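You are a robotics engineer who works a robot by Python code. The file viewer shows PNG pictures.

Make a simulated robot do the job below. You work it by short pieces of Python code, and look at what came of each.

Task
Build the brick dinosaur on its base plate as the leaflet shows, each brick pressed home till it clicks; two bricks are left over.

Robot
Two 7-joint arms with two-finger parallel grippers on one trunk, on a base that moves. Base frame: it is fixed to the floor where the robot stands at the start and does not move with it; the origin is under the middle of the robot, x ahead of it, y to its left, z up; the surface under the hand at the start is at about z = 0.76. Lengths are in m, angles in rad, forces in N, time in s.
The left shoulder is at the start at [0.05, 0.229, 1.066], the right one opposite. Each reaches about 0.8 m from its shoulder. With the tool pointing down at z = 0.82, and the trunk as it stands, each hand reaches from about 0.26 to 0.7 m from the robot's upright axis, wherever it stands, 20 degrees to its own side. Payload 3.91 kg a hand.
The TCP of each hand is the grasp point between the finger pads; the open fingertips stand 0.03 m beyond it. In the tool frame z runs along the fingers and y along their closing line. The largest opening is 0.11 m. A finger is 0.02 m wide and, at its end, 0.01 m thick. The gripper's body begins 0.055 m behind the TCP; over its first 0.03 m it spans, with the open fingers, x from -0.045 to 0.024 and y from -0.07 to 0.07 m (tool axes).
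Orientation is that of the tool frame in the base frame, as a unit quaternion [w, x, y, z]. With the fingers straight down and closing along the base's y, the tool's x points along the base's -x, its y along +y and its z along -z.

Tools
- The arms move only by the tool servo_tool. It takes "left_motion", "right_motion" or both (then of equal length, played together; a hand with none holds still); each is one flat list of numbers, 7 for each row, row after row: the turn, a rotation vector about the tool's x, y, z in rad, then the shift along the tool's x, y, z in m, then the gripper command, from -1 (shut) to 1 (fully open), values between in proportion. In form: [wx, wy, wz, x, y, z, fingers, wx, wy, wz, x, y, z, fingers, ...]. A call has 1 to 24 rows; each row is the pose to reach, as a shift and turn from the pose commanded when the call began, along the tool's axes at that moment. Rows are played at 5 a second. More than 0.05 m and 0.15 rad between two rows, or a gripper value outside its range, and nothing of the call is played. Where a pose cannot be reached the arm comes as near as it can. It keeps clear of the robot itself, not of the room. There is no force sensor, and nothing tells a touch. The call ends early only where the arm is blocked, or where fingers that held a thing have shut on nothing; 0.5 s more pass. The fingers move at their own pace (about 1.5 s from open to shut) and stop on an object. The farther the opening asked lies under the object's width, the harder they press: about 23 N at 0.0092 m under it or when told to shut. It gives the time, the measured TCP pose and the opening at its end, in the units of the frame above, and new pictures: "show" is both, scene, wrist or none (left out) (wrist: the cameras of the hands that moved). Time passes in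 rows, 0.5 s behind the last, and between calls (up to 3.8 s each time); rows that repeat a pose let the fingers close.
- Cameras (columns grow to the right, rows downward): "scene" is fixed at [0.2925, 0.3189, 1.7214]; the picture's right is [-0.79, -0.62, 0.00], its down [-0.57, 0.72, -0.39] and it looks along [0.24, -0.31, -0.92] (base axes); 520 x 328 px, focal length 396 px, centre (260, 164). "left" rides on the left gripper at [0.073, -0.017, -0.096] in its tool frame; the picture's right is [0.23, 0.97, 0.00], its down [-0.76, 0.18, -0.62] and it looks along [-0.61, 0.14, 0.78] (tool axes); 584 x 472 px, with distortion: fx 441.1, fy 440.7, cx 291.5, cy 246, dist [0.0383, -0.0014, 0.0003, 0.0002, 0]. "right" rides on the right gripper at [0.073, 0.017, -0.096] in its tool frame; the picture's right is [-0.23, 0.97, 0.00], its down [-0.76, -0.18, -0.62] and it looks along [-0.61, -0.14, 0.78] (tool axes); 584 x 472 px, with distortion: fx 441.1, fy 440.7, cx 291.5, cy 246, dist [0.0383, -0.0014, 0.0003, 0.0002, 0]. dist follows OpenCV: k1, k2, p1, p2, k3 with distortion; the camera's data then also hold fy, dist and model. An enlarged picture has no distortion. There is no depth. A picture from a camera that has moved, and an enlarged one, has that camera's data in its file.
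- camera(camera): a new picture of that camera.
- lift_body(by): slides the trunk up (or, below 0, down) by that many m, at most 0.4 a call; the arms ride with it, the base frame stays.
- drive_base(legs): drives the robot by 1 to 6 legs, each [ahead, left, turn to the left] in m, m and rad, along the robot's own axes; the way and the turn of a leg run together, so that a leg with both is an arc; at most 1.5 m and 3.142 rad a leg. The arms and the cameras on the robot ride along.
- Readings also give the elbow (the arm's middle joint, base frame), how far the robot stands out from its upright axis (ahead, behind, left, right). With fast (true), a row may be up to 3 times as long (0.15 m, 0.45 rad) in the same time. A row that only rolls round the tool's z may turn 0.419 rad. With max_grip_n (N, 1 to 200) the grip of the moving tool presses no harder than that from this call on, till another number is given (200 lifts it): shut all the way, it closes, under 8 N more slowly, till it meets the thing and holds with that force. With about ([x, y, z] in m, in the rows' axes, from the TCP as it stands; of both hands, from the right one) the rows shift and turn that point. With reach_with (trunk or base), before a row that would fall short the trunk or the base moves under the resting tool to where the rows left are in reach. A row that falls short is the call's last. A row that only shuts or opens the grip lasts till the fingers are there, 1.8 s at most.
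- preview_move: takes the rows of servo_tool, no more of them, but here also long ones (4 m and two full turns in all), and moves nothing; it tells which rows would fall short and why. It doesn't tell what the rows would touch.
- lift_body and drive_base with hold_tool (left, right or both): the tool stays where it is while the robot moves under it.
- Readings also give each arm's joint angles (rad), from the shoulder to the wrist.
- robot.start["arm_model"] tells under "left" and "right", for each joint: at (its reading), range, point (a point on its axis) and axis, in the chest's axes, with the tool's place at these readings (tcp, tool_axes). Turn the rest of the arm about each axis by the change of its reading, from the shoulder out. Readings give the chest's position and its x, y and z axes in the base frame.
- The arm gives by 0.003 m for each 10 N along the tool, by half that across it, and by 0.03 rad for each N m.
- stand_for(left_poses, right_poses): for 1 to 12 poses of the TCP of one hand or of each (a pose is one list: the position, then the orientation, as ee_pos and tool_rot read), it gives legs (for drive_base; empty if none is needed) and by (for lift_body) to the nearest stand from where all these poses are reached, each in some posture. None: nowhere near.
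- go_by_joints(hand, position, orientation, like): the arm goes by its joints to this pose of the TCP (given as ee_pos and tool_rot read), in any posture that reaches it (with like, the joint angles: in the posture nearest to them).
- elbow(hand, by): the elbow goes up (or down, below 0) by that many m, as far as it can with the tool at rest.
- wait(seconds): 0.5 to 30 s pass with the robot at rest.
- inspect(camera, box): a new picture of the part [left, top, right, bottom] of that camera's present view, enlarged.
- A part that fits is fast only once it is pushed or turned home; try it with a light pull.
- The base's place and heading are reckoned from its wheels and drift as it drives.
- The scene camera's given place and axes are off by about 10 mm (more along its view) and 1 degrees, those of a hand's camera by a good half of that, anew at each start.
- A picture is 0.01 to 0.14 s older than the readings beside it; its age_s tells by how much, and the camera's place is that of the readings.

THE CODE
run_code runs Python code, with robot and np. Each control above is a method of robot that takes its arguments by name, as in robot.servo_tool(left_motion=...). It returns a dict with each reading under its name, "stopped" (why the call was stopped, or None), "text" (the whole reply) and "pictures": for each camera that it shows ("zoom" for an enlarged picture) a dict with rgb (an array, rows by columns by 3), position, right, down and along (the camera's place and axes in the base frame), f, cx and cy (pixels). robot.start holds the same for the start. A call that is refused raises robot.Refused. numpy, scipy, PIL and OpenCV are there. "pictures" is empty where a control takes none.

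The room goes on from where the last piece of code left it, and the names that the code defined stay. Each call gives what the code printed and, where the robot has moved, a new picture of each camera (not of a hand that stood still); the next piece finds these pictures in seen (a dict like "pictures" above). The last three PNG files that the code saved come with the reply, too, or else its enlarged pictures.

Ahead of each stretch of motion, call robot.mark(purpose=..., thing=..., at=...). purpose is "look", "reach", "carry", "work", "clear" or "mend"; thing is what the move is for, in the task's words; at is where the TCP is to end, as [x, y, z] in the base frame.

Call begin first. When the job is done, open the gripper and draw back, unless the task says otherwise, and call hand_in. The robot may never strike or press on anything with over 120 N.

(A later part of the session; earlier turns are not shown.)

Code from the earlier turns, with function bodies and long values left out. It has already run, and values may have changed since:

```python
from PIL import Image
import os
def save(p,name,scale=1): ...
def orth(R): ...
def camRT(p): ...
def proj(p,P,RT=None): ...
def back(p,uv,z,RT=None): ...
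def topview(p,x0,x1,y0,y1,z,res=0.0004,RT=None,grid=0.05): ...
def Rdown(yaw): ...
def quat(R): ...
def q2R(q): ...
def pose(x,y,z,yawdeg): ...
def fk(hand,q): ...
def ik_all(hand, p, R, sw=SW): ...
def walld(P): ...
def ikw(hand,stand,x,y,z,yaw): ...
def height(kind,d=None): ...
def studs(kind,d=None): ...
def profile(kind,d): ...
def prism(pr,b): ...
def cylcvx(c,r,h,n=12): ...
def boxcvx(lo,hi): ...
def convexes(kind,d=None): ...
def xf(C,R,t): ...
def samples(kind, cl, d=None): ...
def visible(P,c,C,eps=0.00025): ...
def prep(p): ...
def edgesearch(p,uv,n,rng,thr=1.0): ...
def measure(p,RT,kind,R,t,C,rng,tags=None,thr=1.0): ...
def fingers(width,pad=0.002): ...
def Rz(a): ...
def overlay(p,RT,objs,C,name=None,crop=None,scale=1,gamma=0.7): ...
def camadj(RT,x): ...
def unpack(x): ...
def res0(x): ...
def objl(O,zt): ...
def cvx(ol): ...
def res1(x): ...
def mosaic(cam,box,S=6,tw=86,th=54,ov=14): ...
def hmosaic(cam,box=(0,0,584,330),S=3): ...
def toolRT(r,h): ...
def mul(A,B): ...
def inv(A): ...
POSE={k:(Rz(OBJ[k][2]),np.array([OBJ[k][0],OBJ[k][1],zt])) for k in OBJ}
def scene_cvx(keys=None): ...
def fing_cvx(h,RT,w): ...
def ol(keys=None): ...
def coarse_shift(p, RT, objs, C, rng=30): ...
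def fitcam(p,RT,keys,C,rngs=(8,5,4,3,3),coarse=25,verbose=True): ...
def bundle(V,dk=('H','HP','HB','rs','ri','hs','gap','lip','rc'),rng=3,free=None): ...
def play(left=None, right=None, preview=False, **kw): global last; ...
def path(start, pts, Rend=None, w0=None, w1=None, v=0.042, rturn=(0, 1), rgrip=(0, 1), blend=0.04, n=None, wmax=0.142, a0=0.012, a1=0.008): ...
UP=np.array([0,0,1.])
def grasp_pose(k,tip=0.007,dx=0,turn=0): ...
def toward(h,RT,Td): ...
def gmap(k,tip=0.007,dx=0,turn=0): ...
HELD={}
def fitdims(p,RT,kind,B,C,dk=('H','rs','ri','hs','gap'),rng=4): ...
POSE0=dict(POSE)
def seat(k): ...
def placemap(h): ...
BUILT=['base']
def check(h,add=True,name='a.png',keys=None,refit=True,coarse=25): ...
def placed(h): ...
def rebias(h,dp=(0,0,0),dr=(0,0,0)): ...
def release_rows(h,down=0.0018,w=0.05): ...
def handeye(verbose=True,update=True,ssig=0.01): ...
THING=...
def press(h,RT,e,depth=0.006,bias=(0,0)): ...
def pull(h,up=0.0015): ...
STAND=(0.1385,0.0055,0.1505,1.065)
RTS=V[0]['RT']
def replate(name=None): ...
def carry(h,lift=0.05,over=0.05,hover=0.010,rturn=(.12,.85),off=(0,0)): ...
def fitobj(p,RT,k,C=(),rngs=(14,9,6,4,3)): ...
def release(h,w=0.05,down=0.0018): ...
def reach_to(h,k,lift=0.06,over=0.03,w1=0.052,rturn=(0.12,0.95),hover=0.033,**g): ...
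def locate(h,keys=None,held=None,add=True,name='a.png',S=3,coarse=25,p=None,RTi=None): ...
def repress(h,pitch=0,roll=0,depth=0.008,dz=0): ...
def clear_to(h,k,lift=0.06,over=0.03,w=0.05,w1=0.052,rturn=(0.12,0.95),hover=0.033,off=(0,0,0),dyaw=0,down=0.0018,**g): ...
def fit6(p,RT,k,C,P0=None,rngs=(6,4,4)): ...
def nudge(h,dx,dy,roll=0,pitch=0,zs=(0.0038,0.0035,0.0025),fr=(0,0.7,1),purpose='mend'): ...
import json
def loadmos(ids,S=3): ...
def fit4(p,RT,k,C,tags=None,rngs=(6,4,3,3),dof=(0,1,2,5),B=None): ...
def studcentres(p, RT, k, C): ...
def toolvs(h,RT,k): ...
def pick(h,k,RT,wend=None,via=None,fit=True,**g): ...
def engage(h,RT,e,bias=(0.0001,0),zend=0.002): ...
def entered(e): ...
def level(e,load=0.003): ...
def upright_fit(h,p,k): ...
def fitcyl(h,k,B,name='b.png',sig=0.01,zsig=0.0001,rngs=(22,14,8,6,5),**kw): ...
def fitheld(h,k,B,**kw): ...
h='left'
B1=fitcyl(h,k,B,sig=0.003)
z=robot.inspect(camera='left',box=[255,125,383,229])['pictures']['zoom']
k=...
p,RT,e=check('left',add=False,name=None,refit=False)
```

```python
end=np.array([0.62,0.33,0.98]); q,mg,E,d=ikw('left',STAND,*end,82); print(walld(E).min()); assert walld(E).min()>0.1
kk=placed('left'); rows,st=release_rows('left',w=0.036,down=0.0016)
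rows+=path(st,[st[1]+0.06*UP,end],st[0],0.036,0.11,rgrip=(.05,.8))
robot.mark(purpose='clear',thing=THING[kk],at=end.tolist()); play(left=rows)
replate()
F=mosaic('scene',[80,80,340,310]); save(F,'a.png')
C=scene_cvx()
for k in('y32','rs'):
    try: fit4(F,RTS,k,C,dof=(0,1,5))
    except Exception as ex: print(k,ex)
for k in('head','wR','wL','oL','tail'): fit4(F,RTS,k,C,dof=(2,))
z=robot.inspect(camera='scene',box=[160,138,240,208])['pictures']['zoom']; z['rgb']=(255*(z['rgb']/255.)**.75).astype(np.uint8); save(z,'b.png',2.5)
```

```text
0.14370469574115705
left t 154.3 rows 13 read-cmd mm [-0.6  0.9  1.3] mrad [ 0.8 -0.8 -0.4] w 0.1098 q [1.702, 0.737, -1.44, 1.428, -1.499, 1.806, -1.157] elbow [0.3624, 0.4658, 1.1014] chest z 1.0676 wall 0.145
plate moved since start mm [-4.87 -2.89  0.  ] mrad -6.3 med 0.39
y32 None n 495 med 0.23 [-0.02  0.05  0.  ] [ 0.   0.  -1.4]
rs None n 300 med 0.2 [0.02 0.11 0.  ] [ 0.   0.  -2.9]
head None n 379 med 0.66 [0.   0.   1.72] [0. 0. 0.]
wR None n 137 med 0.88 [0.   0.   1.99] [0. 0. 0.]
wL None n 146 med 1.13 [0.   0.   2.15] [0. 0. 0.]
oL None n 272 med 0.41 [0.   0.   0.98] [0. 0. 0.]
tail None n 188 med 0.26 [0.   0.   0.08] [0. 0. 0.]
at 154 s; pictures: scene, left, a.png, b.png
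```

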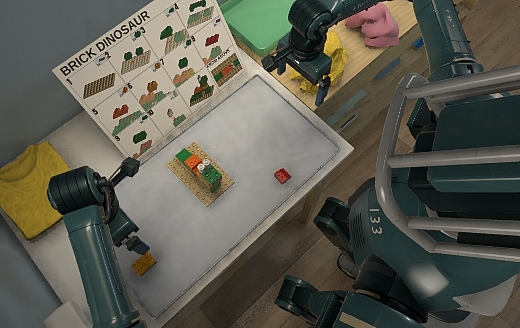

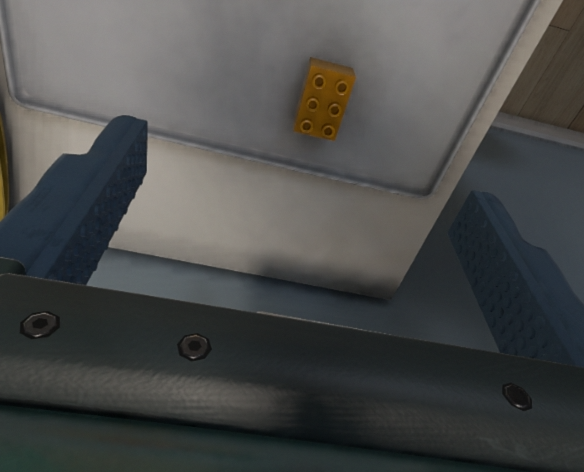

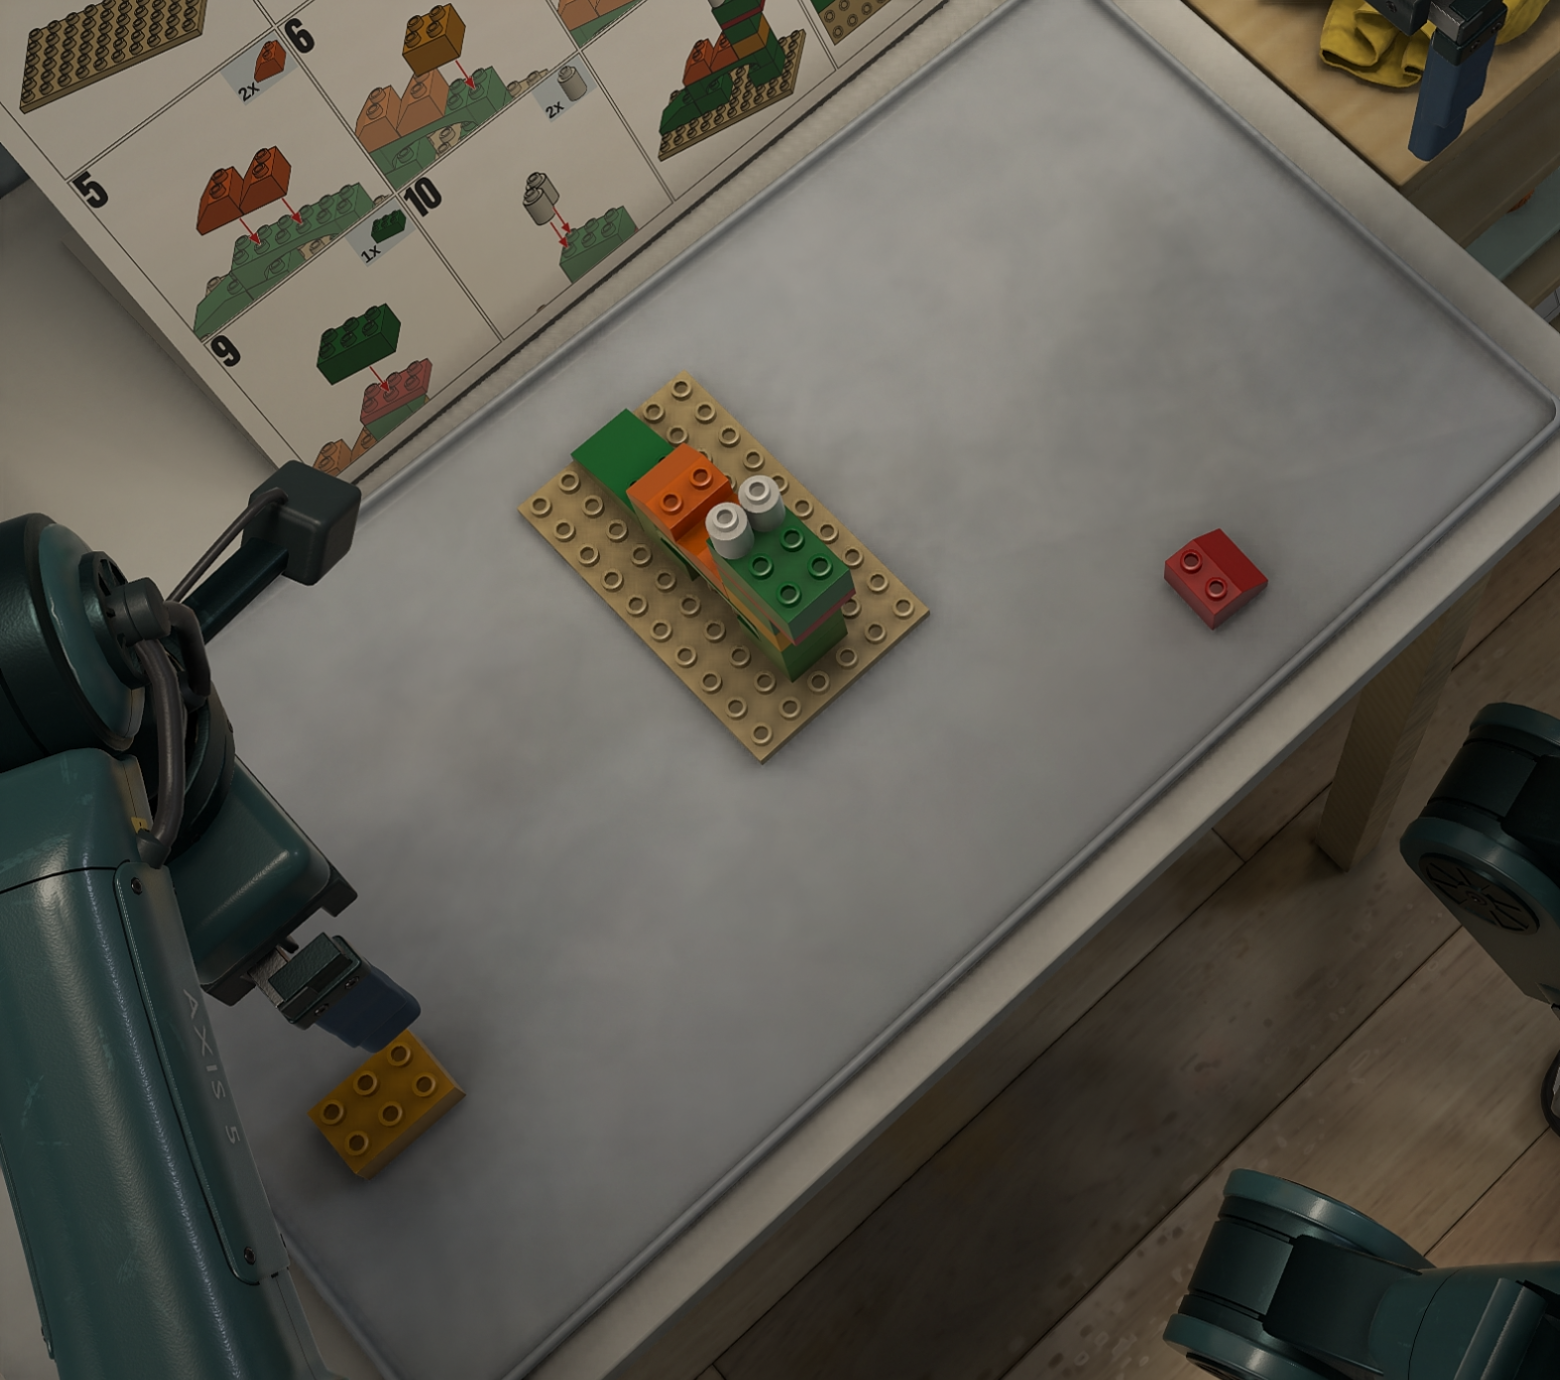

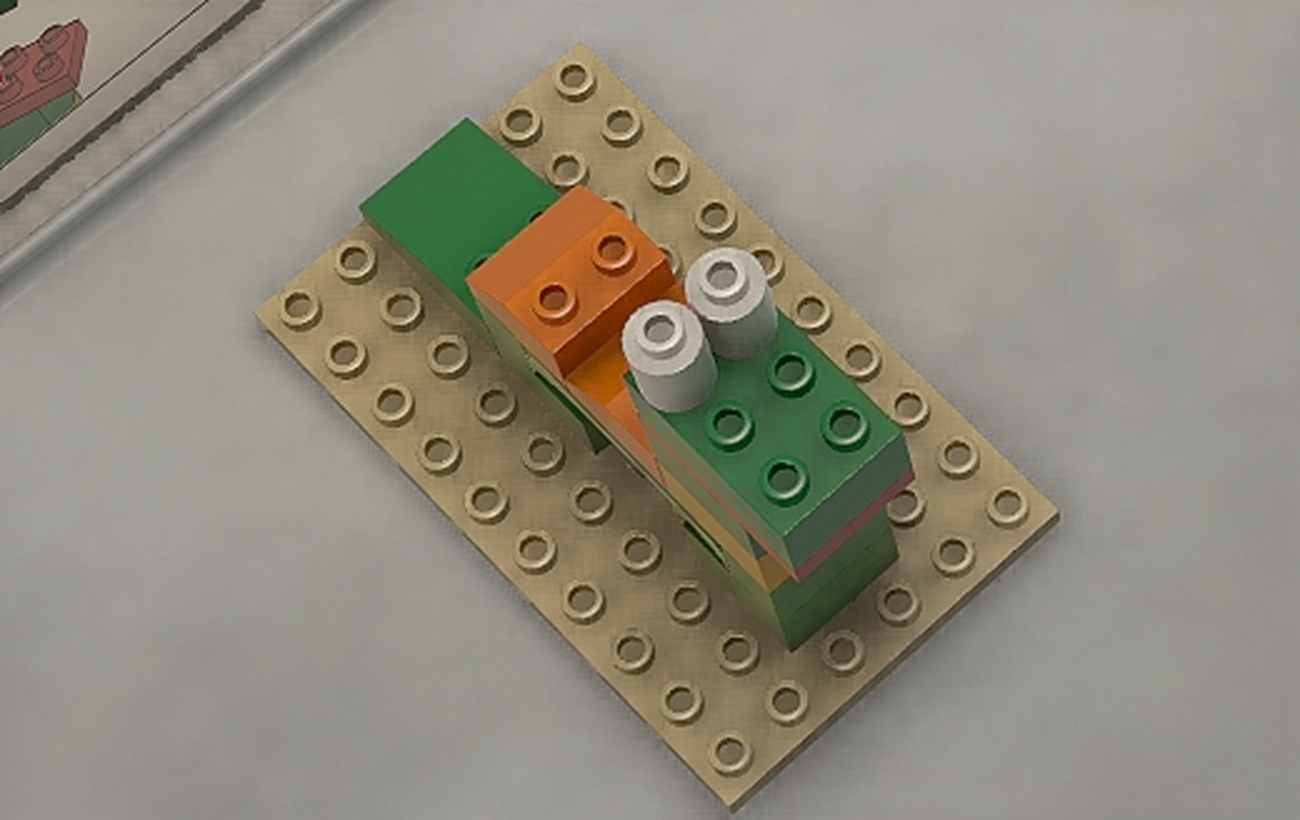

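```python
ids=sorted(int(f.split('_')[0]) for f in os.listdir('pics') if f.endswith('_zoom.json'))
sc=[i for i in ids if abs(json.load(open('pics/%03d_zoom.json'%i))['position'][2]-1.7214)<1e-3]
groups=np.split(sc,np.where(np.diff(sc)>1)[0]+1); print([(g[0],len(g)) for g in groups[-4:]])
sv=dict(POSE)
for i in groups[-2]:
    z=json.load(open('pics/%03d_zoom.json'%i)); z['rgb']=np.array(Image.open('pics/%03d_zoom.png'%i).convert('RGB'))
    POSE['base']=(Rz(-0.0042)@POSE0['base'][0],POSE0['base'][1]+[-.00456,-.00312,0])
    for k in BUILT[1:]: POSE[k]=seat(k)
    C=scene_cvx([k for k in BUILT if k!='wL'])
    for k in('head','wR','oL'):
        try: fit4(z,RTS,k,C,dof=(2,))
        except Exception as ex: pass
POSE.update(sv)
RT2=fitcam(F,RTS,list(POSE),scene_cvx(),coarse=0,rngs=(4,3,3)); print((RT2[1]-RTS[1])*1e3)
```

```text
[(np.int64(1066), 2), (np.int64(1155), 2), (np.int64(1255), 2), (np.int64(1349), 27)]
head None n 54 med 0.72 [0.   0.   1.19] [0. 0. 0.]
wR None n 146 med 1.11 [0.   0.   1.76] [0. 0. 0.]
oL None n 255 med 0.4 [0.   0.   0.84] [0. 0. 0.]
head None n 436 med 0.64 [0.  0.  1.7] [0. 0. 0.]
wR None n 106 med 1.02 [0.  0.  2.2] [0. 0. 0.]
oL None n 150 med 0.33 [0.   0.   0.89] [0. 0. 0.]
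fitcam n 4909 med 0.35 shift 
[-6.33535 -0.88896 -2.50343]
at 154 s; pictures: none, as the robot has not moved
```

Request:
hand_in()

```text
Handed in.
```

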